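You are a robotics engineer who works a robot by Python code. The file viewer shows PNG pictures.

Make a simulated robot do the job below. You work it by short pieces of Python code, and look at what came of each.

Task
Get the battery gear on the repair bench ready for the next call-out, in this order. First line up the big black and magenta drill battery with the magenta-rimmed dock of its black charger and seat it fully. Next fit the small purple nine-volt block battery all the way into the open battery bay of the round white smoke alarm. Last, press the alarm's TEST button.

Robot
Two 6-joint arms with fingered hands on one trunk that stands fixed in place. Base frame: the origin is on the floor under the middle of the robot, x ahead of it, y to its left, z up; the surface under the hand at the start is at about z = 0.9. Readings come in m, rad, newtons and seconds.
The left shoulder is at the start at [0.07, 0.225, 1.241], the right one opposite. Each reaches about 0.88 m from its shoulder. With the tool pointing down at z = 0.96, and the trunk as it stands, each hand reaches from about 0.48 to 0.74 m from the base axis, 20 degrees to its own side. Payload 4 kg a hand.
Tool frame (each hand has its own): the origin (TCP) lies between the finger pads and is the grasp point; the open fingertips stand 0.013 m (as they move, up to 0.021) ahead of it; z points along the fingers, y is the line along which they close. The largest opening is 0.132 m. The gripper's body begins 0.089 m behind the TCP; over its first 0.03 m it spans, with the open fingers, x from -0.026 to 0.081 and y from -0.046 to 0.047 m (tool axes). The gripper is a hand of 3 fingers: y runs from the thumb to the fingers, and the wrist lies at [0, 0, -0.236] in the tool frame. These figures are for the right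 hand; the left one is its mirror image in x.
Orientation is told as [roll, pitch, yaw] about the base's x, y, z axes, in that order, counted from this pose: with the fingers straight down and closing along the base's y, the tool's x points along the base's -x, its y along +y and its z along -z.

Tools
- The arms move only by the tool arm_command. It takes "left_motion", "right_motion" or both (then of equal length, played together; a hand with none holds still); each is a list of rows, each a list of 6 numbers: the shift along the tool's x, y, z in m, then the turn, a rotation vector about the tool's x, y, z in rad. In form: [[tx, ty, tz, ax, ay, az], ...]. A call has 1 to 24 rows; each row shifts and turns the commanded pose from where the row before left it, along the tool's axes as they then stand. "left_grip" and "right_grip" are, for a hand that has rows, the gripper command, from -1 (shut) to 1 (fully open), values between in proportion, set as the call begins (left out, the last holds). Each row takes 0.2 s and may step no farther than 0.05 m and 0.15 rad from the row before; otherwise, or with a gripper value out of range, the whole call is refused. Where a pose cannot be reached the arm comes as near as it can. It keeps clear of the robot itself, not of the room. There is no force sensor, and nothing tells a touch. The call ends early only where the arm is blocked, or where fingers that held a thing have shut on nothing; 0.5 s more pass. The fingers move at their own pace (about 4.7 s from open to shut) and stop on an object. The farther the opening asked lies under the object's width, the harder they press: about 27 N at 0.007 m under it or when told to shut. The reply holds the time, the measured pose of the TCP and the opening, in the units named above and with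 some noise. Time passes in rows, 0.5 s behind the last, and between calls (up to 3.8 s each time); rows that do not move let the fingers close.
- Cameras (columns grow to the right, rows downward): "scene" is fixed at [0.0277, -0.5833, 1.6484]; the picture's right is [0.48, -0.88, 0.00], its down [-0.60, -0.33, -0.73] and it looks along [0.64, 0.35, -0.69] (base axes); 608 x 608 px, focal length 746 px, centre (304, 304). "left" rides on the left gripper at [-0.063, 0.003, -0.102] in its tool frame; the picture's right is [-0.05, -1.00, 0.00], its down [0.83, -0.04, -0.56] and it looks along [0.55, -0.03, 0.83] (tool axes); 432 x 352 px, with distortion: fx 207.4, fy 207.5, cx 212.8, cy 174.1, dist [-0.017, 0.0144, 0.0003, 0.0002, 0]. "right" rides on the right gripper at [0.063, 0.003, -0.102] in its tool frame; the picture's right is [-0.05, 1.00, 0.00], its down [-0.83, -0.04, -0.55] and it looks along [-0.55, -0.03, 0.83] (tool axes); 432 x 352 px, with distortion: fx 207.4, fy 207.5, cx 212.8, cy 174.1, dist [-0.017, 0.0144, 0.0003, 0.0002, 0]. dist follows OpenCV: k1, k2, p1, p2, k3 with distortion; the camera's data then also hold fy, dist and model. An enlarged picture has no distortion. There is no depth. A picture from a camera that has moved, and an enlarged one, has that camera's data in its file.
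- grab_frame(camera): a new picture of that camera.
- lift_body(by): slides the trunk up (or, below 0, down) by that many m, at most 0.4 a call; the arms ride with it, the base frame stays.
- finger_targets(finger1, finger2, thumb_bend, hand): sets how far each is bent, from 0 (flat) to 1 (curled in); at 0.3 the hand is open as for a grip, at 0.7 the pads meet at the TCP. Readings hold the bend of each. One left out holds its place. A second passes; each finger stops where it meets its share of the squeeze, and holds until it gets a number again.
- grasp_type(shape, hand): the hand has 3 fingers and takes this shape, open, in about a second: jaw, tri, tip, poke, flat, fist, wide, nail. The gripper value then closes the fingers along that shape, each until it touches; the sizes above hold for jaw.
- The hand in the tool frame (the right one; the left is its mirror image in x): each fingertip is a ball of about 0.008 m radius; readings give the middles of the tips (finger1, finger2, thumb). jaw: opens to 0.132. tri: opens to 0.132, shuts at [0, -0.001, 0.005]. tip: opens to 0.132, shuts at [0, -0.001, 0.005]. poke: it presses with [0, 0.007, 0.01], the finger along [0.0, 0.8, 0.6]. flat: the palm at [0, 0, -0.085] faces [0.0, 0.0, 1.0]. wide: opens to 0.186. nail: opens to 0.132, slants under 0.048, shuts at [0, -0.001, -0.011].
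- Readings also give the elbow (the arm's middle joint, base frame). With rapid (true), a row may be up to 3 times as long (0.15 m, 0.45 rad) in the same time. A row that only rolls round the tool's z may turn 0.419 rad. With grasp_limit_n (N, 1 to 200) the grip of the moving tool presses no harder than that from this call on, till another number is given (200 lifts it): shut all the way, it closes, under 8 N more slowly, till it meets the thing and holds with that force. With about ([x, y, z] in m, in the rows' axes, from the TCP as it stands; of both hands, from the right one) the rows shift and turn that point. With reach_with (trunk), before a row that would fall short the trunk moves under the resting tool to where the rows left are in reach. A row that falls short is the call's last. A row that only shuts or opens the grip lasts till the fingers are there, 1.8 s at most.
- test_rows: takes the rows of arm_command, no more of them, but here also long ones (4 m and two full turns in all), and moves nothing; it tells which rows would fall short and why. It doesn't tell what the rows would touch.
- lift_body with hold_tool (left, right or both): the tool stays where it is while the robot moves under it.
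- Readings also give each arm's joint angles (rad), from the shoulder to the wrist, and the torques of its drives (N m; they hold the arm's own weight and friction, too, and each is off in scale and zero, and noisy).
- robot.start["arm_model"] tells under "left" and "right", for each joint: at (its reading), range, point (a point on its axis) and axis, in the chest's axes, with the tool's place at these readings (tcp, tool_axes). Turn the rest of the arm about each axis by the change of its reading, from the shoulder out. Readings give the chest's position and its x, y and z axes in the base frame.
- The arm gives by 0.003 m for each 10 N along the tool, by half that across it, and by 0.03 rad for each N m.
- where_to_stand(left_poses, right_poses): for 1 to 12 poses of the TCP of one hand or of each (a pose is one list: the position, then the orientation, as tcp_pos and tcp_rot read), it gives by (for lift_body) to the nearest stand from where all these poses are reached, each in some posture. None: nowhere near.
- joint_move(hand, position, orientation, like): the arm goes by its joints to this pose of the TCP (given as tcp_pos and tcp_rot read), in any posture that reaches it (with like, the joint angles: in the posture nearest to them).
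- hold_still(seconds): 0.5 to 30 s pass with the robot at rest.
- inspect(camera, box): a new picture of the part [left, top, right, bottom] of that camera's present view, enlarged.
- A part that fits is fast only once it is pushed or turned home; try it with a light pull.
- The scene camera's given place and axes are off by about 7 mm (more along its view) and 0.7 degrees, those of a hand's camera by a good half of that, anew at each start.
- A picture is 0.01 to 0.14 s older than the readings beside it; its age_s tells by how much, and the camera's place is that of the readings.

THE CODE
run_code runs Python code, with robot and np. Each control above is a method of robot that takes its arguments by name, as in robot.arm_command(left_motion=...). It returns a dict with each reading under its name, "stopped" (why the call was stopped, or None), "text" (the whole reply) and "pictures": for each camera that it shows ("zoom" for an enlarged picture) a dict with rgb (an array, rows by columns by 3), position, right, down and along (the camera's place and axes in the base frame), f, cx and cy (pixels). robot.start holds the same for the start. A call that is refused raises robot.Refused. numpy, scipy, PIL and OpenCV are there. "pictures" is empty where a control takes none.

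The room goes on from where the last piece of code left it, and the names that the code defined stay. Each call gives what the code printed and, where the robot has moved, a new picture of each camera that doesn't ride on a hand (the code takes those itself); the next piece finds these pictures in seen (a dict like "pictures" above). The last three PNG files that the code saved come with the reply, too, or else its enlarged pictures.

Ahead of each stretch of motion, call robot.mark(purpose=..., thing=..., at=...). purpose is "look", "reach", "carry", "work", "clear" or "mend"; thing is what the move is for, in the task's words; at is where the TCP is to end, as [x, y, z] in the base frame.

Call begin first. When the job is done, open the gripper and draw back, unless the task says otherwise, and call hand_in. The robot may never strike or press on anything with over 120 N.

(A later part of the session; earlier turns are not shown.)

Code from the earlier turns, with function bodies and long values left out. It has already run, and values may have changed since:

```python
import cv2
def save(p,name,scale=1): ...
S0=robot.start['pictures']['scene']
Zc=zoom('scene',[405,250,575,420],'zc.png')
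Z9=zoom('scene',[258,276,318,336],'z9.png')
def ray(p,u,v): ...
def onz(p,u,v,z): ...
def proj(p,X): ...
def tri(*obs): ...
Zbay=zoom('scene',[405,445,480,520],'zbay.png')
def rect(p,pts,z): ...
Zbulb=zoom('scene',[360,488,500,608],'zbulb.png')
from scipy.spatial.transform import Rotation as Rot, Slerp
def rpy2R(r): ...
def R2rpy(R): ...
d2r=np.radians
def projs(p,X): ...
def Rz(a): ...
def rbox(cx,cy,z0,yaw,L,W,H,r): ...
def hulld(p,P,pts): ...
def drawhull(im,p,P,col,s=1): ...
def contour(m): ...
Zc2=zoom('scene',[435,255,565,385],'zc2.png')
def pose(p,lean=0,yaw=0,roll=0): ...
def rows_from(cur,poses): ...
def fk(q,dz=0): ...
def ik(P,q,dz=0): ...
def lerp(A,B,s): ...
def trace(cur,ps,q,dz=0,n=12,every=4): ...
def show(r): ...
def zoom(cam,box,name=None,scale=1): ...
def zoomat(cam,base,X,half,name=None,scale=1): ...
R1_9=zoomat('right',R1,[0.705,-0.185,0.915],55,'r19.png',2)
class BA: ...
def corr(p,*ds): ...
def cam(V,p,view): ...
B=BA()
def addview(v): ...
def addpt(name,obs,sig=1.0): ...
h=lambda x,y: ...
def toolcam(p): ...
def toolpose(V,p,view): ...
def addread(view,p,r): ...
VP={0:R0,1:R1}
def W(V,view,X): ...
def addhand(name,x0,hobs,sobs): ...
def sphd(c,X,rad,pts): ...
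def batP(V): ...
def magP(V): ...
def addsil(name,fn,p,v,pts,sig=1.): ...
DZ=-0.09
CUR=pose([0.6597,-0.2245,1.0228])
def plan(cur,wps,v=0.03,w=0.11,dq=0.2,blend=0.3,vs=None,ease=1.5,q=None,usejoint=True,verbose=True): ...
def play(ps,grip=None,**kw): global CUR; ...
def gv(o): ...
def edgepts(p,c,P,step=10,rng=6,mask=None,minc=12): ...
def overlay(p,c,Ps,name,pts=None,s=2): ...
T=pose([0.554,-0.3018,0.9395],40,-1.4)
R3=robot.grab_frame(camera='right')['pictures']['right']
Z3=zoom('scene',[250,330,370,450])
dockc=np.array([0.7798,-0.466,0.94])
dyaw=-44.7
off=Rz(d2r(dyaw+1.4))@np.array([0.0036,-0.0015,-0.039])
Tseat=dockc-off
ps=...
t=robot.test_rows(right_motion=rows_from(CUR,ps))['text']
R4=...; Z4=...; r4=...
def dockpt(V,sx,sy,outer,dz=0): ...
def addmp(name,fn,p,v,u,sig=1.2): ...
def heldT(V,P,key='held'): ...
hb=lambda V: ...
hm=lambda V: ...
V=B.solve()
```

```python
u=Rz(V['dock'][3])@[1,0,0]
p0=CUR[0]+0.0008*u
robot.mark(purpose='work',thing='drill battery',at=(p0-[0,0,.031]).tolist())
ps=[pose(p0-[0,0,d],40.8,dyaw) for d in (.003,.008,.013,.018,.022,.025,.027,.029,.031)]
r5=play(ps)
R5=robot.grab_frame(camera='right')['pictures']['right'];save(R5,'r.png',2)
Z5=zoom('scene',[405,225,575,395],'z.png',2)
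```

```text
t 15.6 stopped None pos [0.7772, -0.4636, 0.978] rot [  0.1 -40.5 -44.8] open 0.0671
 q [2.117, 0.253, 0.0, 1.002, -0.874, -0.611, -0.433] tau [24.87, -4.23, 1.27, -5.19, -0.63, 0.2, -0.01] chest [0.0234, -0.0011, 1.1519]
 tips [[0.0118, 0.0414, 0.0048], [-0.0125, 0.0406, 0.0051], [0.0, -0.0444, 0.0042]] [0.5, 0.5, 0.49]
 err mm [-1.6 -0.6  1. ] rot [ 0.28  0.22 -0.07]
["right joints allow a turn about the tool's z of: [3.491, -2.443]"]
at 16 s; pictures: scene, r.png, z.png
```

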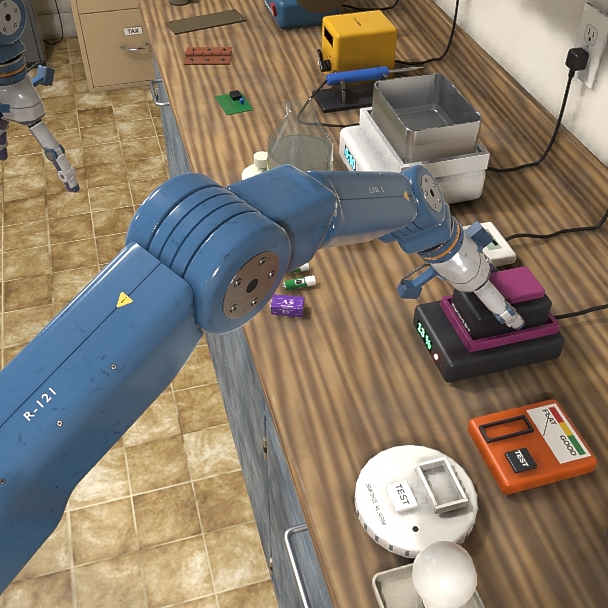

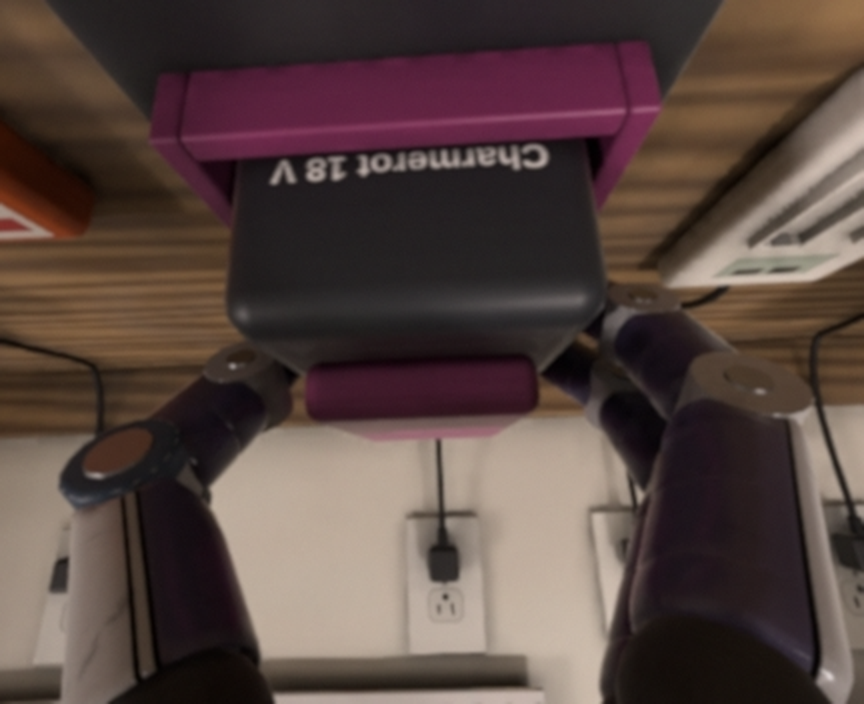

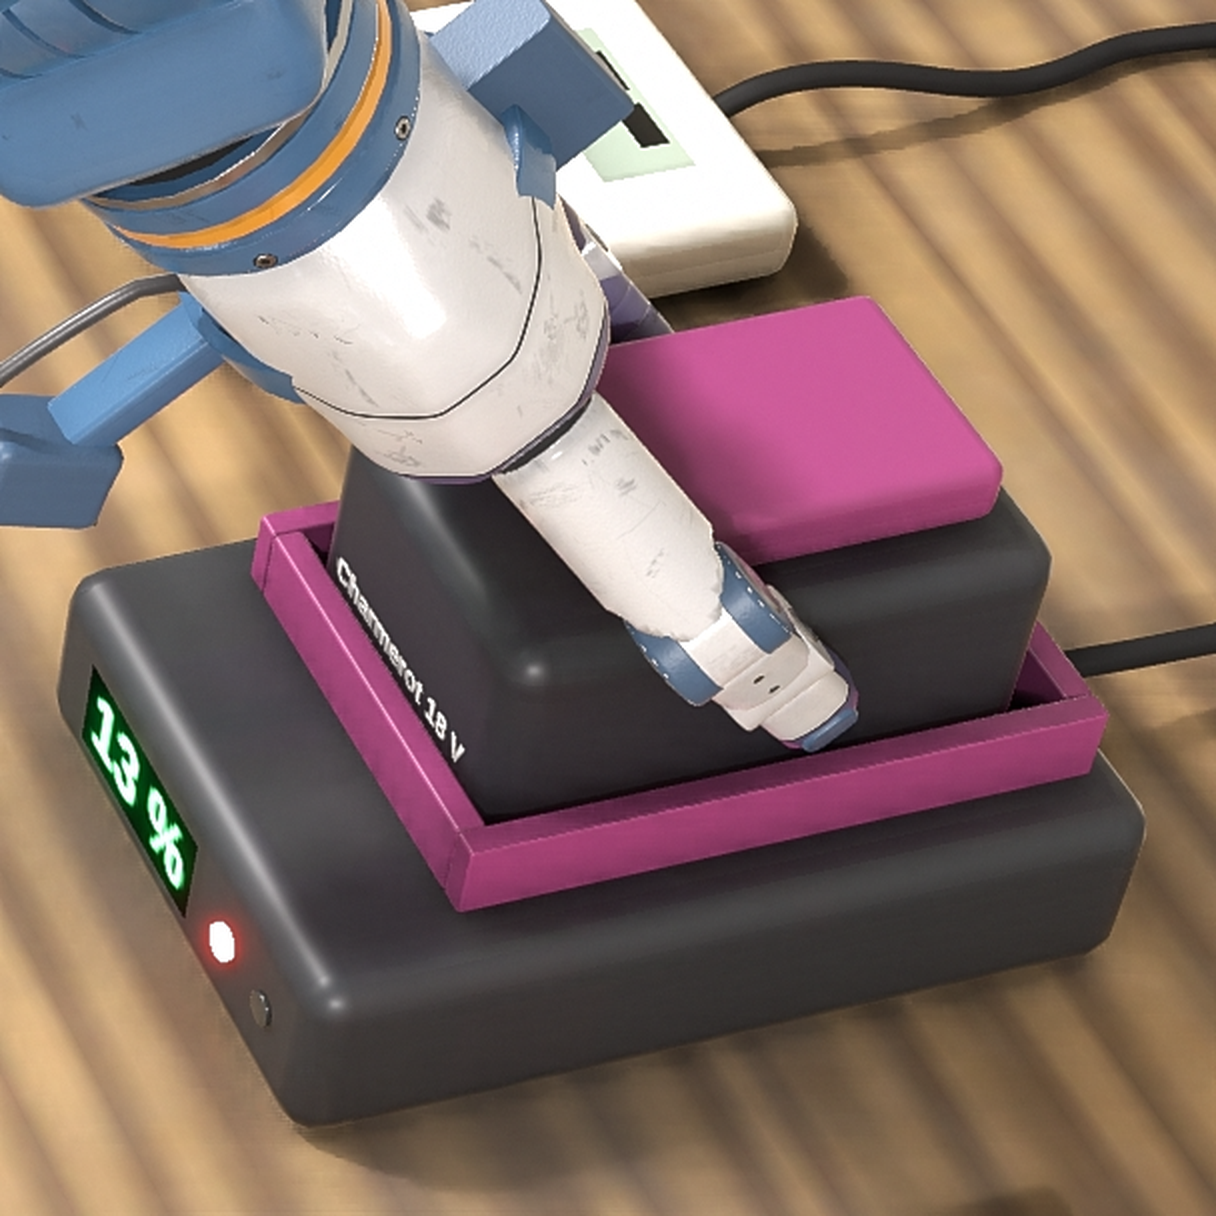

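```python
VP[5]=R5;addread(5,R5,r5)
B.par('rimh',[.016])
for k,uu in [((-1,-1,0),h(199,162)),((-1,1,0),h(612,135)),((-1,-1,1),h(149,141)),((-1,1,1),h(661,106))]:
    addmp(f'dock{k}@5',lambda V,k=k:dockpt(V,*k),R5,5,uu)
for k,p,v,uu in [((-1,-1,1),R5,5,h(158,74)),((-1,1,1),R5,5,h(648,41)),((-1,-1,1),Z5,'S',h(461,912)),((1,-1,1),Z5,'S',h(1090,772)),((1,1,0),Zc,'S',np.array([419,148]))]:
    addmp(f'dockb{k}@{v}',lambda V,k=k:dockpt(V,*k,-V['rimh'][0]),p,v,uu)
B.par('seat',[.779,-.467,.94,0,0,0])
sb=lambda V:heldT(V,batP(V),'seat');sm=lambda V:heldT(V,magP(V),'seat')
addsil('sbS',sb,Z5,'S',[h(350,465),h(337,515),h(1015,505),h(1045,545),h(1049,575),h(1030,635),h(1012,695)])
addsil('smS',sm,Z5,'S',[h(640,338),h(750,316),h(855,296),h(875,302),h(940,380),h(997,458),h(1001,485),h(990,514),h(870,541),h(780,559)])
addsil('sb5',sb,R5,5,[h(589,160),h(596,210),h(607,285),h(590,326),h(555,357),h(280,362),h(240,332),h(227,305),h(234,215),h(239,170)],.8)
addsil('sm5',sm,R5,5,[h(340,362),h(500,355),h(305,400),h(538,388),h(340,429),h(420,438),h(510,423)],.8)
V=B.solve();B.pr('dock','rimh','seat')
print('rel',Rz(V['dock'][3]).T@(V['seat'][:3]-V['dock'][:3]),np.degrees(V['seat'][3:]));print(toolpose(V,R5,5)[0],CUR[0])
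```

```text
cost 128.59195567137743 n 437 130
big: [('batS', 2.2), ('bat1', 2.9), ('bat2', 4.7), ('mag2', 3.2), ('read5', 2.2)]
dock [ 0.7787 -0.4674  0.9556 -0.7857  0.1158  0.0798  0.0057] +- [0.0006 0.0005 0.0006 0.0027 0.0004 0.0003 0.0001]
rimh [0.0152] +- [0.0003]
seat [ 0.7786 -0.466   0.9389  0.0047  0.0007 -0.0113] +- [0.0006 0.0006 0.0007 0.0055 0.0061 0.0087]
rel [-0.0011  0.0009 -0.0167] [ 0.2714  0.038  -0.6447]
[ 0.7774 -0.4627  0.9793] [ 0.7788 -0.463   0.977 ]
at 16 s; pictures: none, as the robot has not moved
```

```python
robot.mark(purpose='work',thing='drill battery',at=(p0-[0,0,.035]).tolist())
r6=play([pose(p0-[0,0,d],40.8,dyaw) for d in (.033,.035)])
R6=robot.grab_frame(camera='right')['pictures']['right'];save(R6,'r.png',2)
Z6=zoom('scene',[405,225,575,395],'z.png',2)
def shift(a,b,box):
    x0,y0,x1,y1=box
    A=cv2.cvtColor(a['rgb'].astype(np.uint8),cv2.COLOR_RGB2GRAY).astype(np.float32);Bm=cv2.cvtColor(b['rgb'].astype(np.uint8),cv2.COLOR_RGB2GRAY).astype(np.float32)
    m=30;X0=max(0,x0-m);Y0=max(0,y0-m)
    c=cv2.matchTemplate(Bm[Y0:y1+m,X0:x1+m],A[y0:y1,x0:x1],cv2.TM_CCOEFF_NORMED);j,i=np.unravel_index(c.argmax(),c.shape)
    sp=lambda l,c0,r:0.5*(l-r)/(l-2*c0+r)
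    dx=sp(*c[j,i-1:i+2]) if 0<i<c.shape[1]-1 else 0;dy=sp(*c[j-1:j+2,i]) if 0<j<c.shape[0]-1 else 0
    return np.round([X0+i+dx-x0,Y0+j+dy-y0,c.max()],2)
print('battery px',shift(Z5,Z6,(400,135,530,290)),'charger px',shift(Z5,Z6,(100,400,260,575)))
```

```text
t 16.3 stopped None pos [0.7772, -0.4633, 0.979] rot [ -0.1 -40.7 -44.8] open 0.0672
 q [2.114, 0.251, 0.0, 1.004, -0.88, -0.607, -0.424] tau [18.35, -3.74, 1.49, -2.84, 0.31, -0.05, -0.09] chest [0.0224, 0.0006, 1.1509]
 tips [[0.0118, 0.0414, 0.0048], [-0.0125, 0.0406, 0.0051], [0.0, -0.0444, 0.0042]] [0.5, 0.5, 0.49]
 err mm [-1.6 -0.3  6. ] rot [ 0.01  0.08 -0.14]
["right joints allow a turn about the tool's z of: [3.491, -2.443]"]
battery px [-2.03  0.45  0.99] charger px [-0.02  0.02  1.  ]
at 16 s; pictures: scene, r.png, z.png
```

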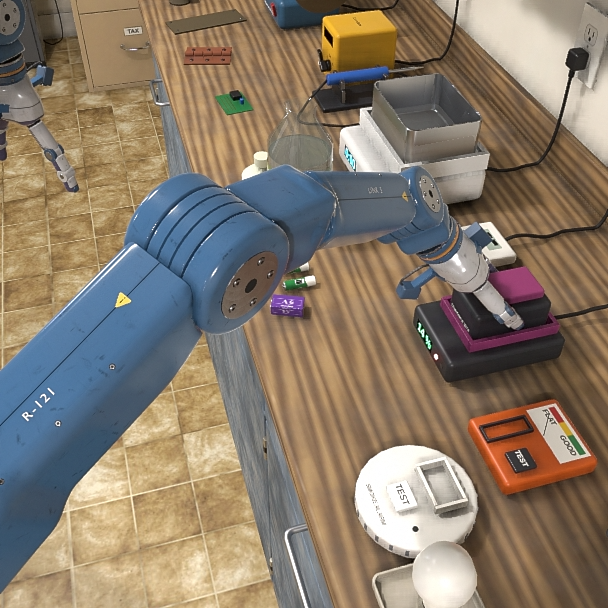

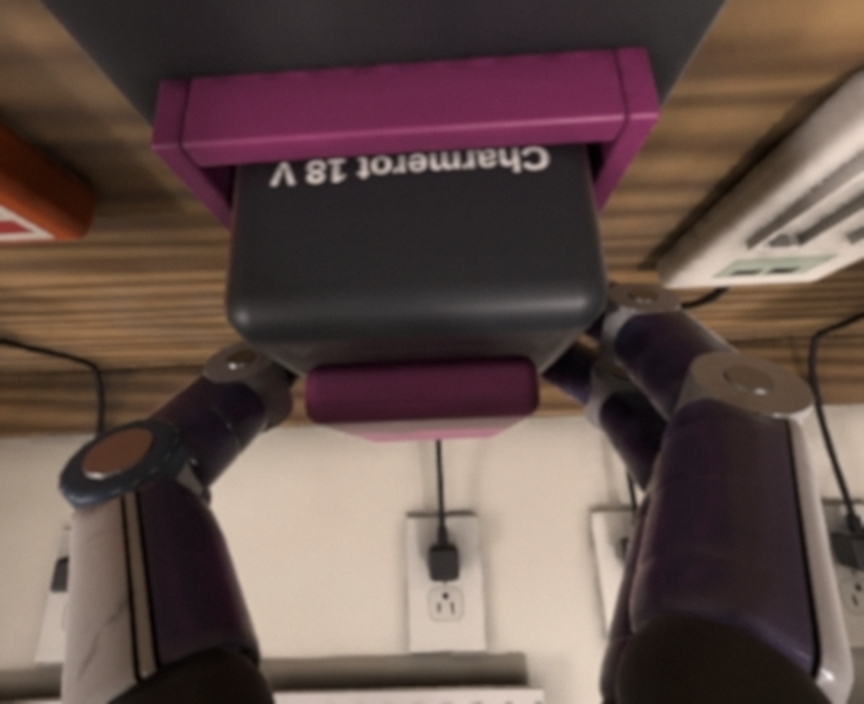

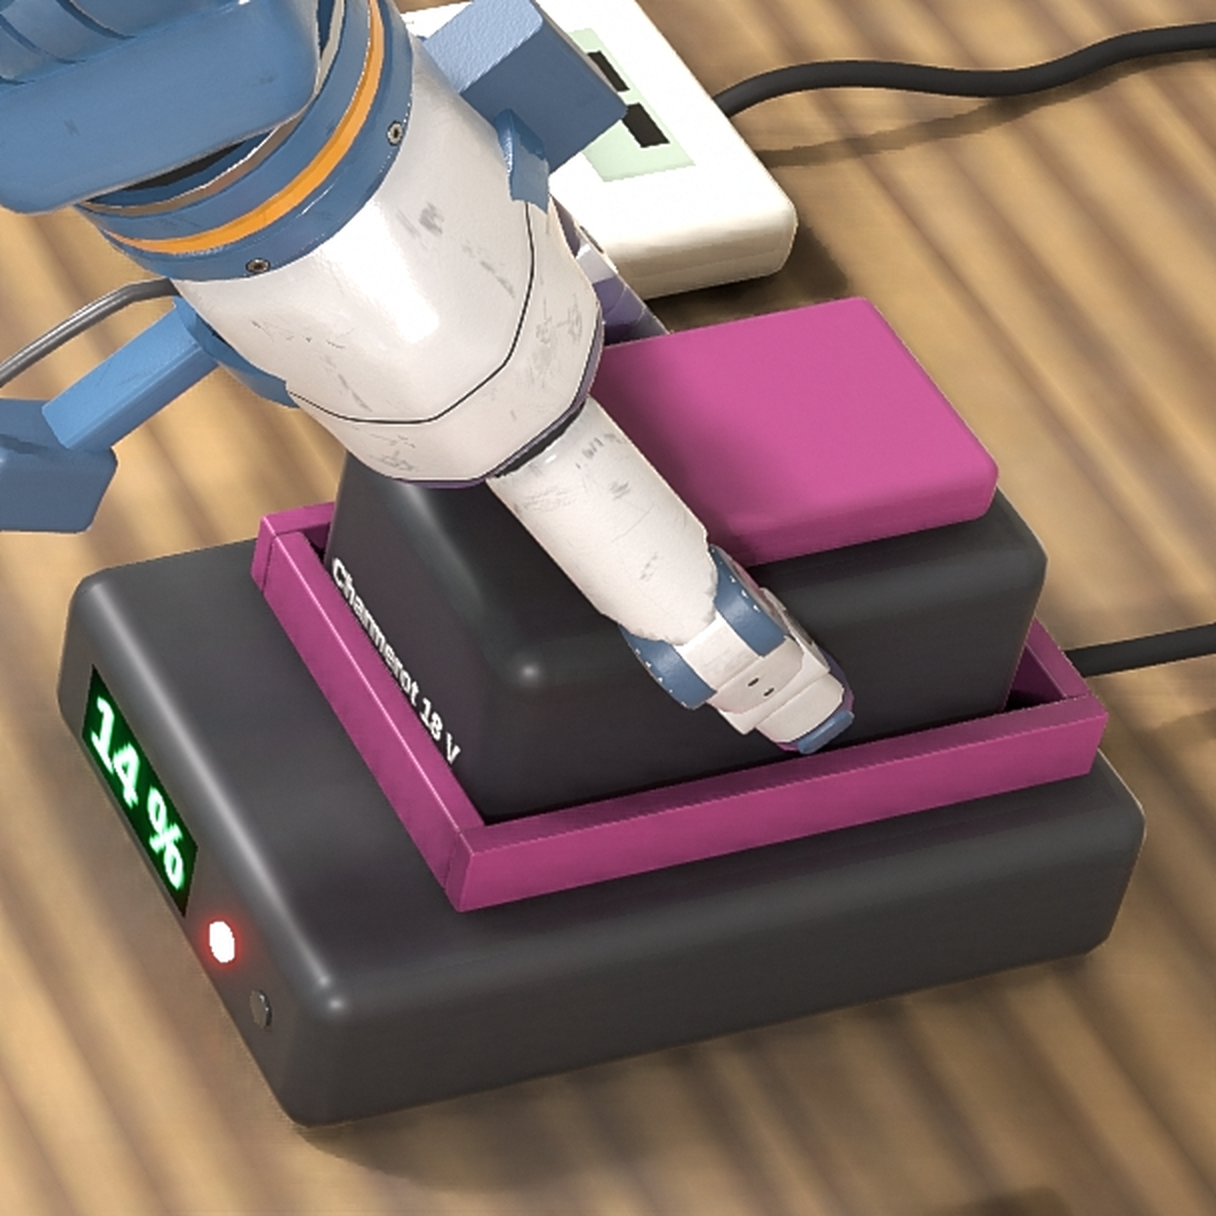

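```python
robot.mark(purpose='work',thing='drill battery',at=(p0-[0,0,.0265]).tolist())
r7=play([pose(p0-[0,0,d],40.8,dyaw) for d in (.031,.028,.0265)])
R7=robot.grab_frame(camera='right')['pictures']['right'];save(R7,'r.png',2)
Z7=zoom('scene',[405,225,575,395],'z.png',2)
print('battery px',shift(Z5,Z7,(400,135,530,290)),'label',shift(Z5,Z7,(215,310,300,385)),'charger px',shift(Z5,Z7,(100,400,260,575)))
X=np.array([.79,-.48,1.0]);print('1mm up =',proj(Z5,X+[0,0,.001])-proj(Z5,X),'1mm fwd',proj(Z5,X+.001*u)-proj(Z5,X))
```

```text
t 17.4 stopped None pos [0.7779, -0.4627, 0.9821] rot [ -0.2 -40.3 -44.7] open 0.0671
 q [2.122, 0.253, 0.0, 1.0, -0.866, -0.618, -0.443] tau [26.5, -3.87, 1.7, -6.48, -0.67, 0.43, 0.02] chest [0.0239, 0.0009, 1.1506]
 tips [[0.0118, 0.0414, 0.0048], [-0.0125, 0.0406, 0.0051], [0.0, -0.0444, 0.0042]] [0.5, 0.5, 0.49]
 err mm [-0.9  0.3  0.6] rot [ 0.23  0.42 -0.1 ]
["right joints allow a turn about the tool's z of: [3.491, -2.443]"]
battery px [ 1.67 -6.75  0.98] label [ 1.33 -6.91  0.89] charger px [ 0.01 -0.    1.  ]
1mm up = [ 0.5332 -2.0487] 1mm fwd [ 2.4798 -0.5261]
at 17 s; pictures: scene, r.png, z.png
```

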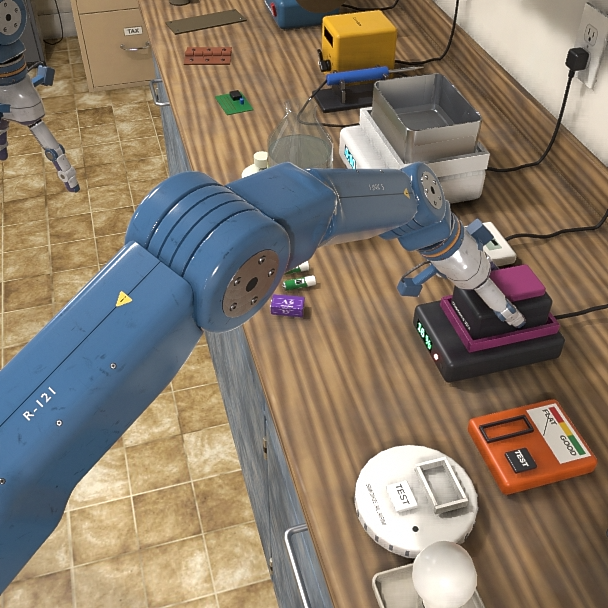

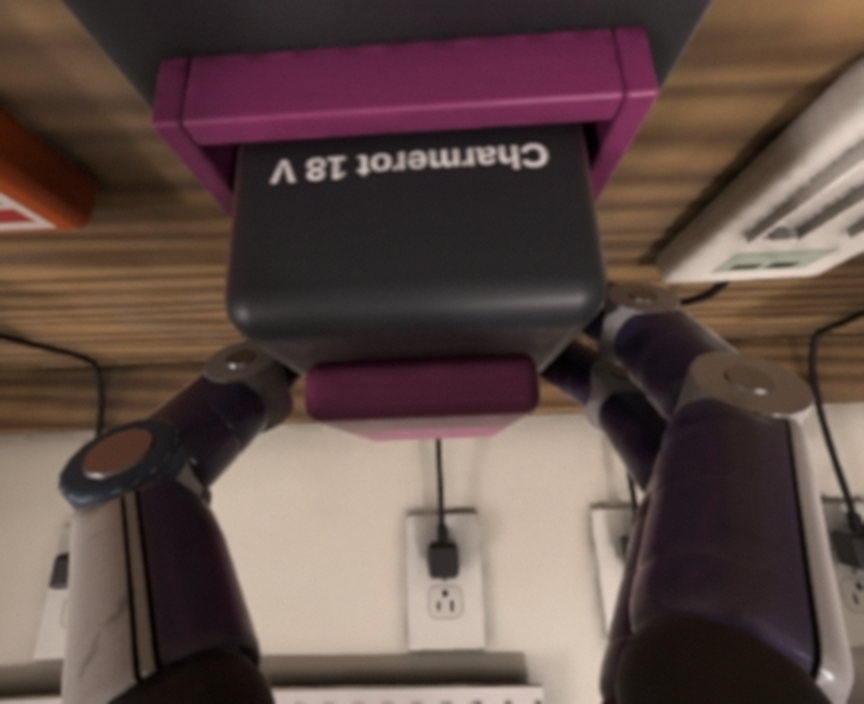

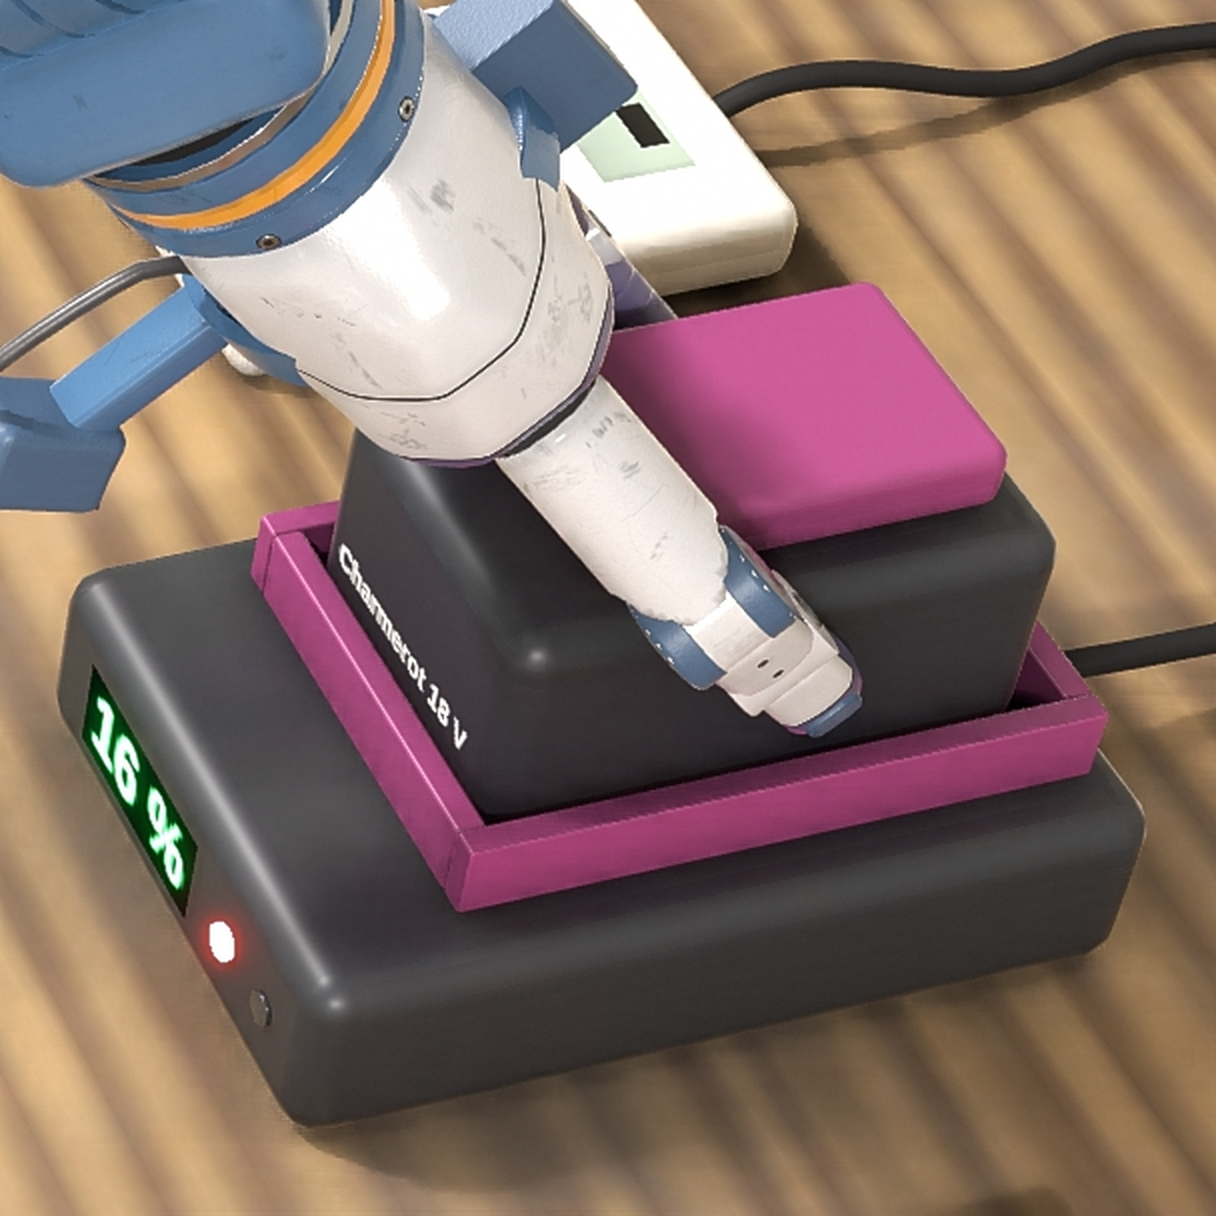

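```python
p0=p0+0.0008*u-0.0005*(Rz(V['dock'][3])@[0,1,0])
robot.mark(purpose='work',thing='drill battery',at=(p0-[0,0,.030]).tolist())
ps=[pose(p0-[0,0,d],40.8,dyaw+.2) for d in (.021,.014,.010,.010,.015,.021,.026,.030)]
ps+=[pose(p0-[0,0,d]+u*0.25*(d-.03),40.8-60*(d-.03),dyaw+.2) for d in (.034,.037,.040)]
r8=play(ps)
R8=robot.grab_frame(camera='right')['pictures']['right'];save(R8,'r.png',2)
Z8=zoom('scene',[405,225,575,395],'z.png',2)
print('battery px',shift(Z5,Z8,(400,135,530,290)),'label',shift(Z5,Z8,(215,310,300,385)),'charger px',shift(Z5,Z8,(100,400,260,575)))
```

```text
t 19.7 stopped None pos [0.7778, -0.4656, 0.9789] rot [  0.3 -40.7 -44.7] open 0.067
 q [2.105, 0.258, 0.0, 0.988, -0.866, -0.604, -0.445] tau [15.35, -3.13, 1.6, -1.31, 0.7, -0.24, 0.13] chest [0.0207, 0.0006, 1.1526]
 tips [[0.0118, 0.0414, 0.0048], [-0.0125, 0.0406, 0.0051], [0.0, -0.0444, 0.0042]] [0.5, 0.5, 0.49]
 err mm [-3.   0.1 10.9] rot [-0.18 -0.49 -0.  ]
["right joints allow a turn about the tool's z of: [3.491, -2.443]"]
battery px [4.62 1.21 0.99] label [4.98 1.4  0.94] charger px [-0.02  0.02  1.  ]
at 20 s; pictures: scene, r.png, z.png
```

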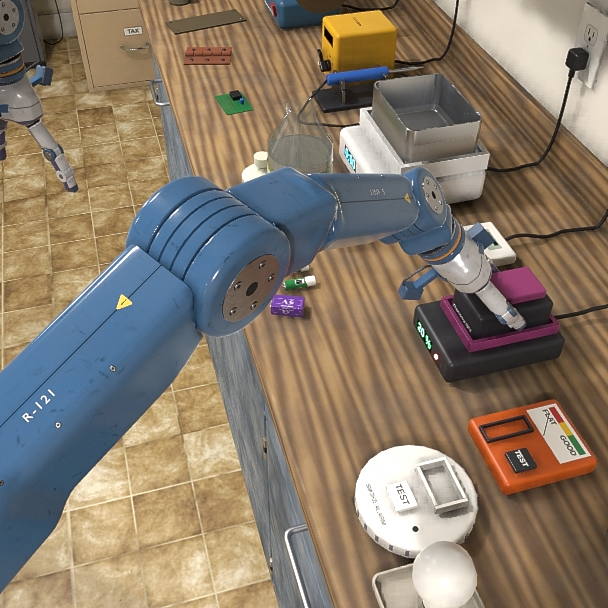

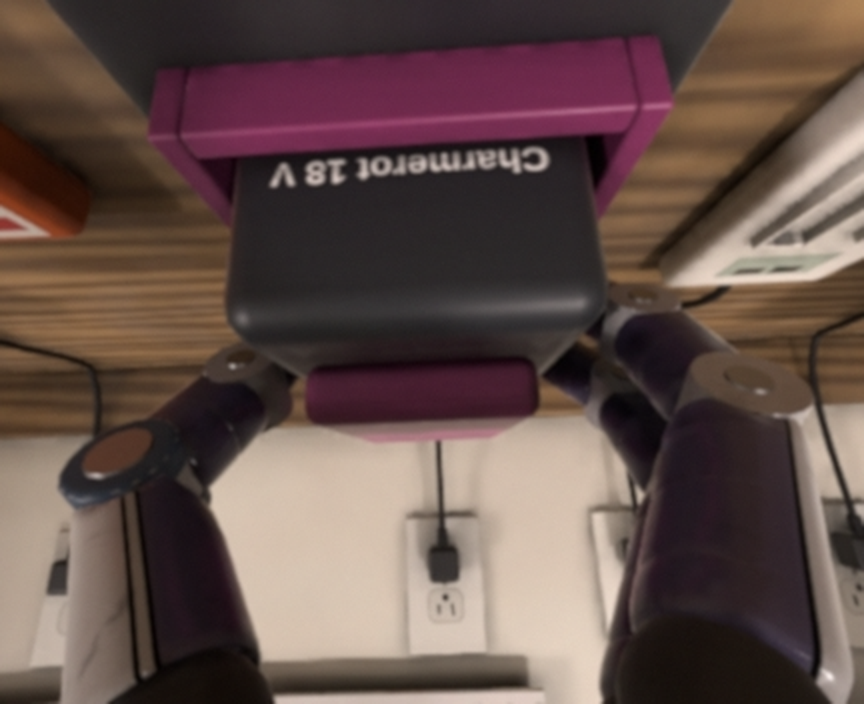

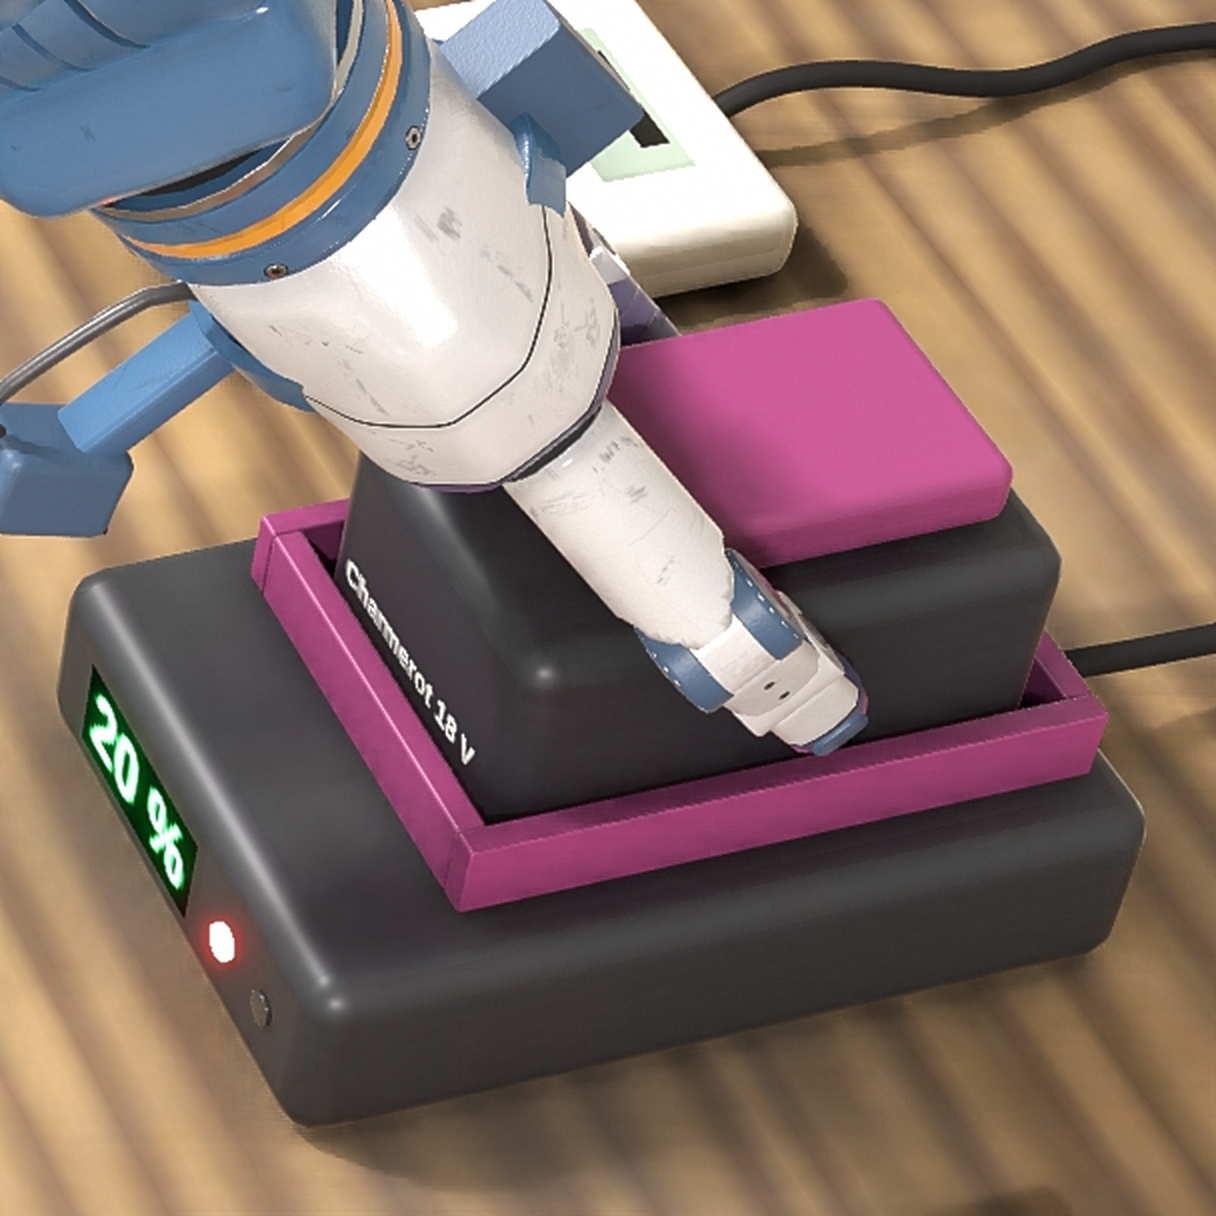

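```python
N=np.array([V[k] for k in ('n0','n1','n2','n3')]);c9=N.mean(0)
ax=(N[1]-N[0]+N[2]-N[3]);y9=np.degrees(np.arctan2(ax[1],ax[0]));print(N,c9,y9)
rect(cam(V,Z9,'S'),[(157,186),(473,214),(449,337),(130,307)],.9172)
rect(cam(V,R1_9,1),[h(570,317),h(279,430),h(210,292),h(517,164)],.9172)
loc=lambda X:Rz(d2r(y9)).T@(X-c9)
print('AA axis',loc(onz(cam(V,R1_9,1),*h(548,468),.907)),loc(onz(cam(V,R1_9,1),*h(330,648),.907)),loc(onz(cam(V,Z9,'S'),255,103,.907)),loc(onz(cam(V,Z9,'S'),575,45,.907)))
Sc=cam(V,S0,'S')
print('bottle',onz(Sc,299,236,.9),onz(Sc,270,213,.9),onz(Sc,329,213,.9))
for z in (.94,.945,.95): rect(cam(V,Zbay,'S'),[(119,172),(320,122),(478,432),(268,489)],z)
o,d=ray(cam(V,Zbulb,'S'),368,465);print('bulb', [(o+d*(z-o[2])/d[2],round(141/3239.4*((z-o[2])/d[2])*(d@Sc['along']),4)) for z in (.98,1.0,1.03)])
for yb in (-135,45):
    ps=[pose([0.765,-0.45,1.04],38,-45),pose([c9[0],c9[1],.97],0,y9),pose([c9[0],c9[1],.917],0,y9),pose([c9[0]-.01,c9[1]-.01,1.0],0,y9),pose([.5,-.497,.99],0,yb),pose([.5,-.497,.95],0,yb),pose([.466,-.464,.95],0,yb)]
    print(yb,robot.test_rows(right_motion=rows_from(CUR,ps))['text'])
    trace(CUR,ps,np.array(r8['right_joint angles']),DZ,n=8,every=8)
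```

```text
[[ 0.6957 -0.1661  0.9168]
 [ 0.7125 -0.2079  0.9165]
 [ 0.6895 -0.217   0.9162]
 [ 0.6733 -0.175   0.916 ]] [ 0.6927 -0.1915  0.9164] -68.51972851380455
c [ 0.6919 -0.1919  0.9172] len [0.0451, 0.0251, 0.0448, 0.0249] ang [-68.4, -158.8, 111.3, 21.9]
c [ 0.6924 -0.1916  0.9172] len [0.0449, 0.025, 0.0453, 0.0251] ang [-68.8, -157.4, 111.4, 21.6]
AA axis [-0.0126  0.0422 -0.0094] [ 0.0319  0.0614 -0.0094] [-0.0131  0.0416 -0.0094] [ 0.0315  0.0602 -0.0094]
bottle [ 0.8488 -0.1227  0.9   ] [ 0.8788 -0.0508  0.9   ] [ 0.9264 -0.1365  0.9   ]
c [ 0.5035 -0.4942  0.94  ] len [0.03, 0.051, 0.0303, 0.0513] ang [-45.2, -134.8, 135.3, 44.9]
c [ 0.5002 -0.4949  0.945 ] len [0.0298, 0.0506, 0.0301, 0.0509] ang [-45.2, -134.8, 135.3, 44.9]
c [ 0.4968 -0.4955  0.95  ] len [0.0296, 0.0503, 0.0299, 0.0506] ang [-45.2, -134.8, 135.3, 44.9]
bulb [(array([ 0.3832, -0.5389,  0.98  ]), np.float64(0.0305)), (array([ 0.3726, -0.5402,  1.    ]), np.float64(0.0295)), (array([ 0.3567, -0.5421,  1.03  ]), np.float64(0.0282))]
-135 every row is in reach
right fingertips at the last pose, as now bent (base frame): [[0.502, -0.485, 0.944], [0.485, -0.502, 0.944], [0.434, -0.433, 0.945]]
   8 [ 2.12  0.22  0.    0.83 -0.65 -0.79 -0.65] 0.0 
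   8 [ 1.97 -0.06  0.    0.63  0.02 -1.34 -0.33] 0.0 
   8 [ 1.9  -0.06  0.    0.67  0.02 -1.24 -0.33] 0.0 
   8 [ 2.07 -0.04  0.    0.72  0.02 -1.35 -0.34] 0.0 
   8 [ 2.64  0.79  0.    1.47 -0.75 -1.15  0.71] 0.0 
   8 [ 2.57  0.8   0.    1.49 -0.77 -1.06  0.72] 0.0 
   8 [ 2.72  0.89  0.    1.71 -0.95 -1.07  0.91] 0.0 
45 every row is in reach
right fingertips at the last pose, as now bent (base frame): [[0.427, -0.444, 0.944], [0.444, -0.427, 0.944], [0.496, -0.495, 0.945]]
   8 [ 2.12  0.22  0.    0.83 -0.65 -0.79 -0.65] 0.0 
   8 [ 1.97 -0.06  0.    0.63  0.02 -1.34 -0.33] 0.0 
   8 [ 1.9  -0.06  0.    0.67  0.02 -1.24 -0.33] 0.0 
   8 [ 2.07 -0.04  0.    0.72  0.02 -1.35 -0.34] 0.0 
   8 [ 2.65  0.79  0.    1.47 -0.75 -1.15 -2.43] 0.0 
   8 [ 2.57  0.8   0.    1.49 -0.77 -1.06 -2.42] 0.0 
   8 [ 2.72  0.89  0.    1.71 -0.95 -1.07 -2.23] 0.0
at 20 s; pictures: scene
```

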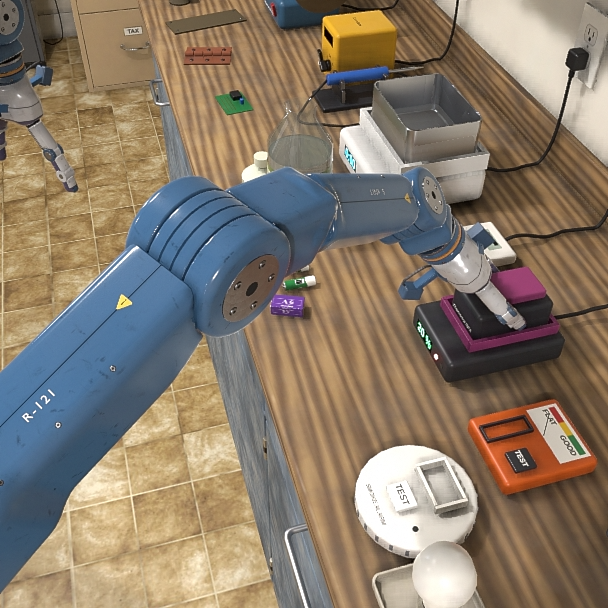

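```python
P1=pose(p0-[0,0,.030],40.8,dyaw+.2)
Pout=pose(P1[0]-0.03*u+[0,0,.055],38,dyaw)
robot.mark(purpose='clear',thing='drill battery',at=Pout[0].tolist())
r=play([lerp(CUR,P1,.6),P1])
r=play([P1]*4+[lerp(P1,Pout,s) for s in (.12,.4,.72,1)],grip=gv(0.095))
y9=-68.5;v9=Rz(d2r(y9))@[0,1,0];u9=Rz(d2r(y9))@[1,0,0]
g9=np.array([.6927,-.1915,.917])-0.001*v9
ps=plan(CUR,[pose([0.715,-0.37,1.04],24,-53),pose(g9+[0,-.005,.075],0,y9),pose(g9+[0,0,.022],0,y9)],vs=[.04,.04,.018],blend=0.4)
t=robot.test_rows(right_motion=rows_from(CUR,ps))['text'];print(t)
if 'every row' in t and len(ps)<=24 and not r['stopped']:
    robot.mark(purpose='reach',thing='nine-volt block battery',at=g9.tolist())
    r9=play(ps,grip=gv(0.034))
    R9a=robot.grab_frame(camera='right')['pictures']['right'];save(R9a,'r.png',2)
    Z9a=zoom('scene',[245,245,335,335],'z.png',2)
    Z8b=zoom('scene',[405,225,575,395],'z2.png',1)
    print('battery px',shift(Z8,Z8b,(420,135,530,260)))
```

```text
t 20.4 stopped None pos [0.777, -0.4644, 0.9793] rot [  0.  -40.6 -44.4] open 0.067
 q [2.121, 0.257, 0.0, 1.007, -0.876, -0.604, -0.44] tau [25.91, -3.47, 1.64, -6.2, -0.59, 0.21, -0.05] chest [0.0228, -0.0003, 1.1508]
 tips [[0.0118, 0.0414, 0.0048], [-0.0125, 0.0406, 0.0051], [0.0, -0.0444, 0.0042]] [0.5, 0.5, 0.49]
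 err mm [-2.  -0.5  1.3] rot [0.12 0.13 0.1 ]
["right joints allow a turn about the tool's z of: [3.491, -2.443]"]
t 24.0 stopped None pos [0.7558, -0.4435, 1.0326] rot [  0.2 -37.8 -44.7] open 0.095
 q [2.276, 0.241, 0.0, 1.11, -0.801, -0.689, -0.501] tau [21.49, -3.41, 1.46, -3.58, -0.3, 0.09, 0.1] chest [0.0224, -0.0002, 1.151]
 tips [[0.0121, 0.0553, 0.005], [-0.0124, 0.0558, 0.0062], [0.0007, -0.0567, 0.0044]] [0.41, 0.41, 0.41]
 err mm [-2.  -0.8 -0.4] rot [0.26 0.   0.09]
["right joints allow a turn about the tool's z of: [3.491, -2.443]"]
rows 12 q end [ 1.94 -0.06  0.    0.67  0.02 -1.27 -0.33] min [ 1.94 -0.06  0.    0.64 -0.7  -1.35 -0.6 ] max [ 2.19  0.22  0.    0.92  0.02 -0.75 -0.33]
every row is in reach
right fingertips at the last pose, as now bent (base frame): [[0.737, -0.161, 0.934], [0.747, -0.183, 0.933], [0.638, -0.213, 0.935]]
t 26.9 stopped None pos [0.6898, -0.1921, 0.9396] rot [ -0.2   0.  -68.4] open 0.0338
 q [2.091, -0.061, 0.0, 0.922, 0.031, -1.15, -0.337] tau [24.36, 0.36, 1.62, -3.86, 0.13, -0.04, -0.05] chest [0.0218, -0.0006, 1.152]
 tips [[0.0119, 0.0239, 0.0052], [-0.0122, 0.0255, 0.0047], [0.0008, -0.0262, 0.0037]] [0.6, 0.6, 0.6]
 err mm [-2.  -0.2  0.6] rot [-0.08  0.21  0.15]
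["right joints allow a turn about the tool's z of: [3.316, -2.618]"]
battery px [ 0.13 -1.08  0.99]
at 27 s; pictures: scene, r.png, z.png, z2.png
```

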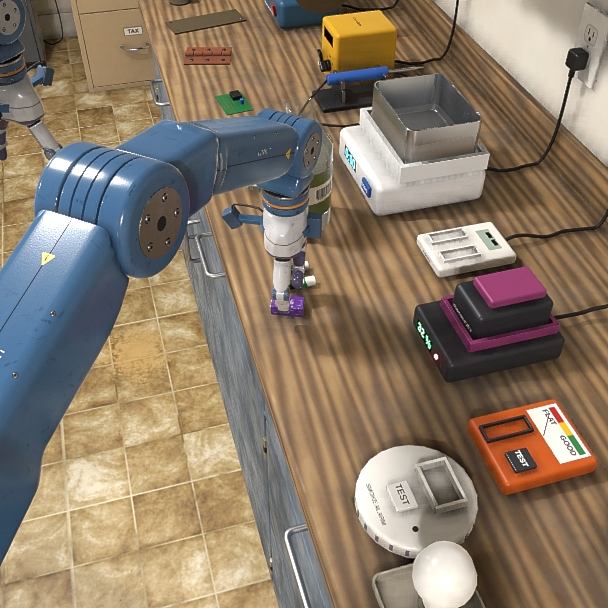

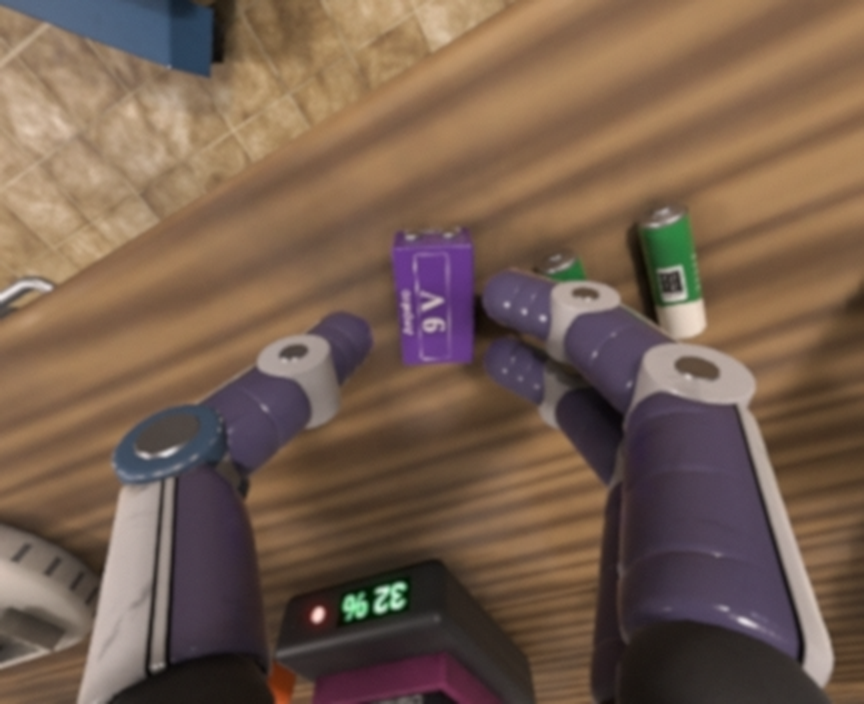

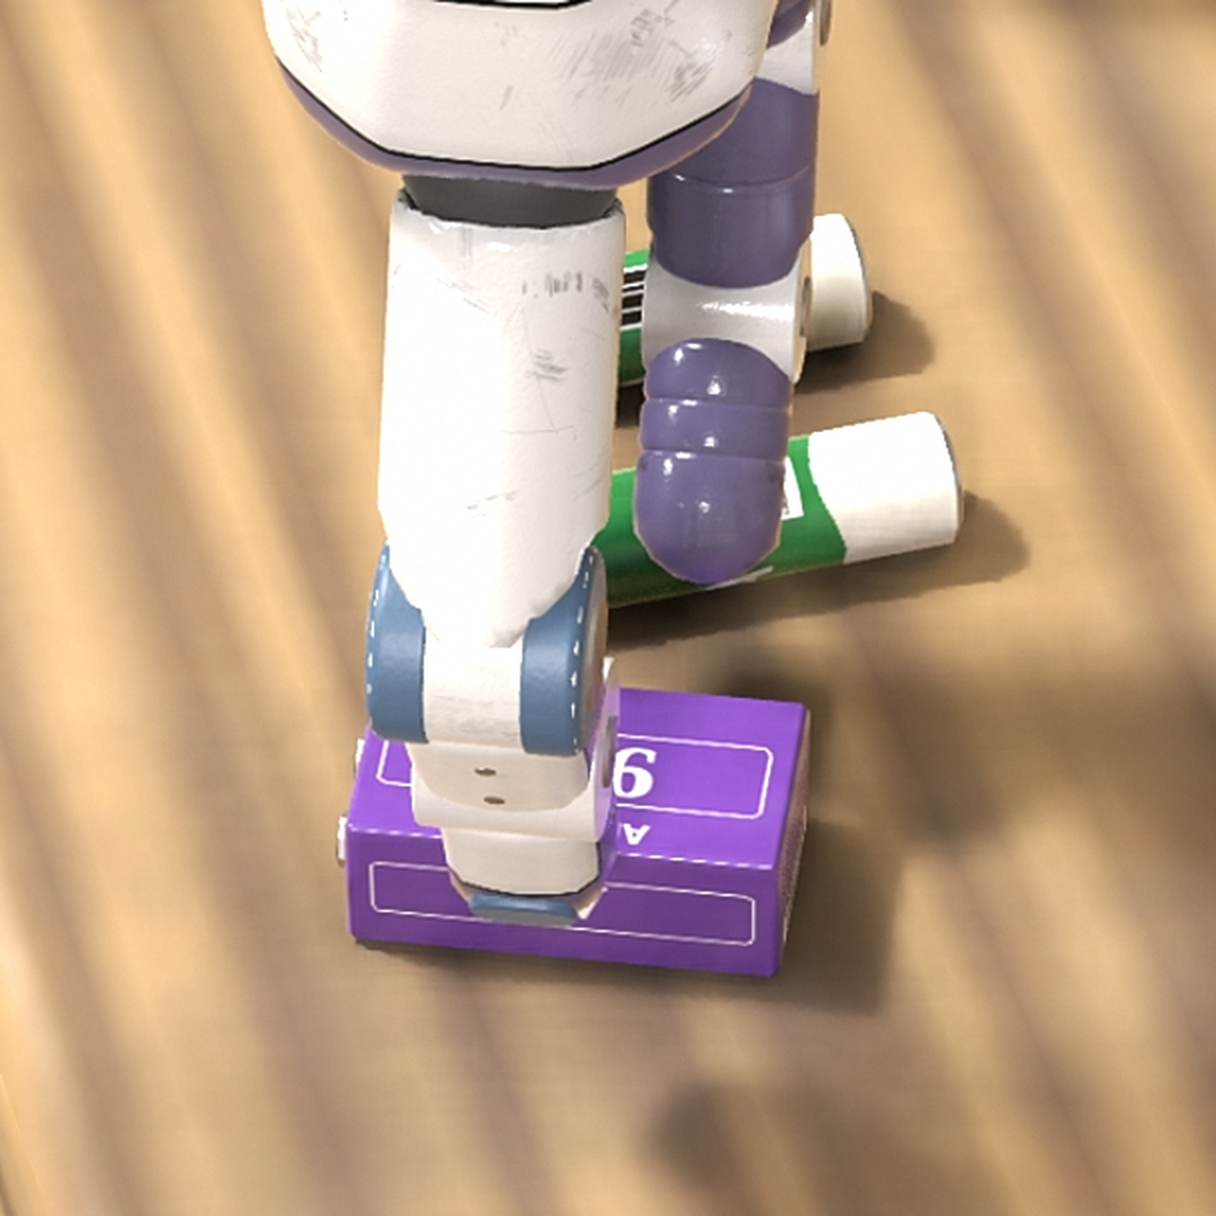

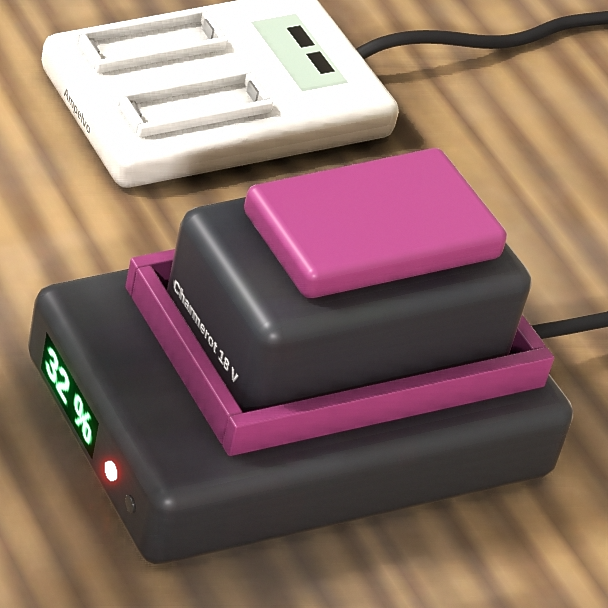

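```python
R9b=zoom('right',[160,95,290,200],'a.png',2)
R9c=zoom('right',[0,268,68,340],'b.png',2)
Zbay2=zoom('scene',[380,440,480,540],'c.png',2)
```

```text
at 27 s; pictures: a.png, b.png, c.png
```

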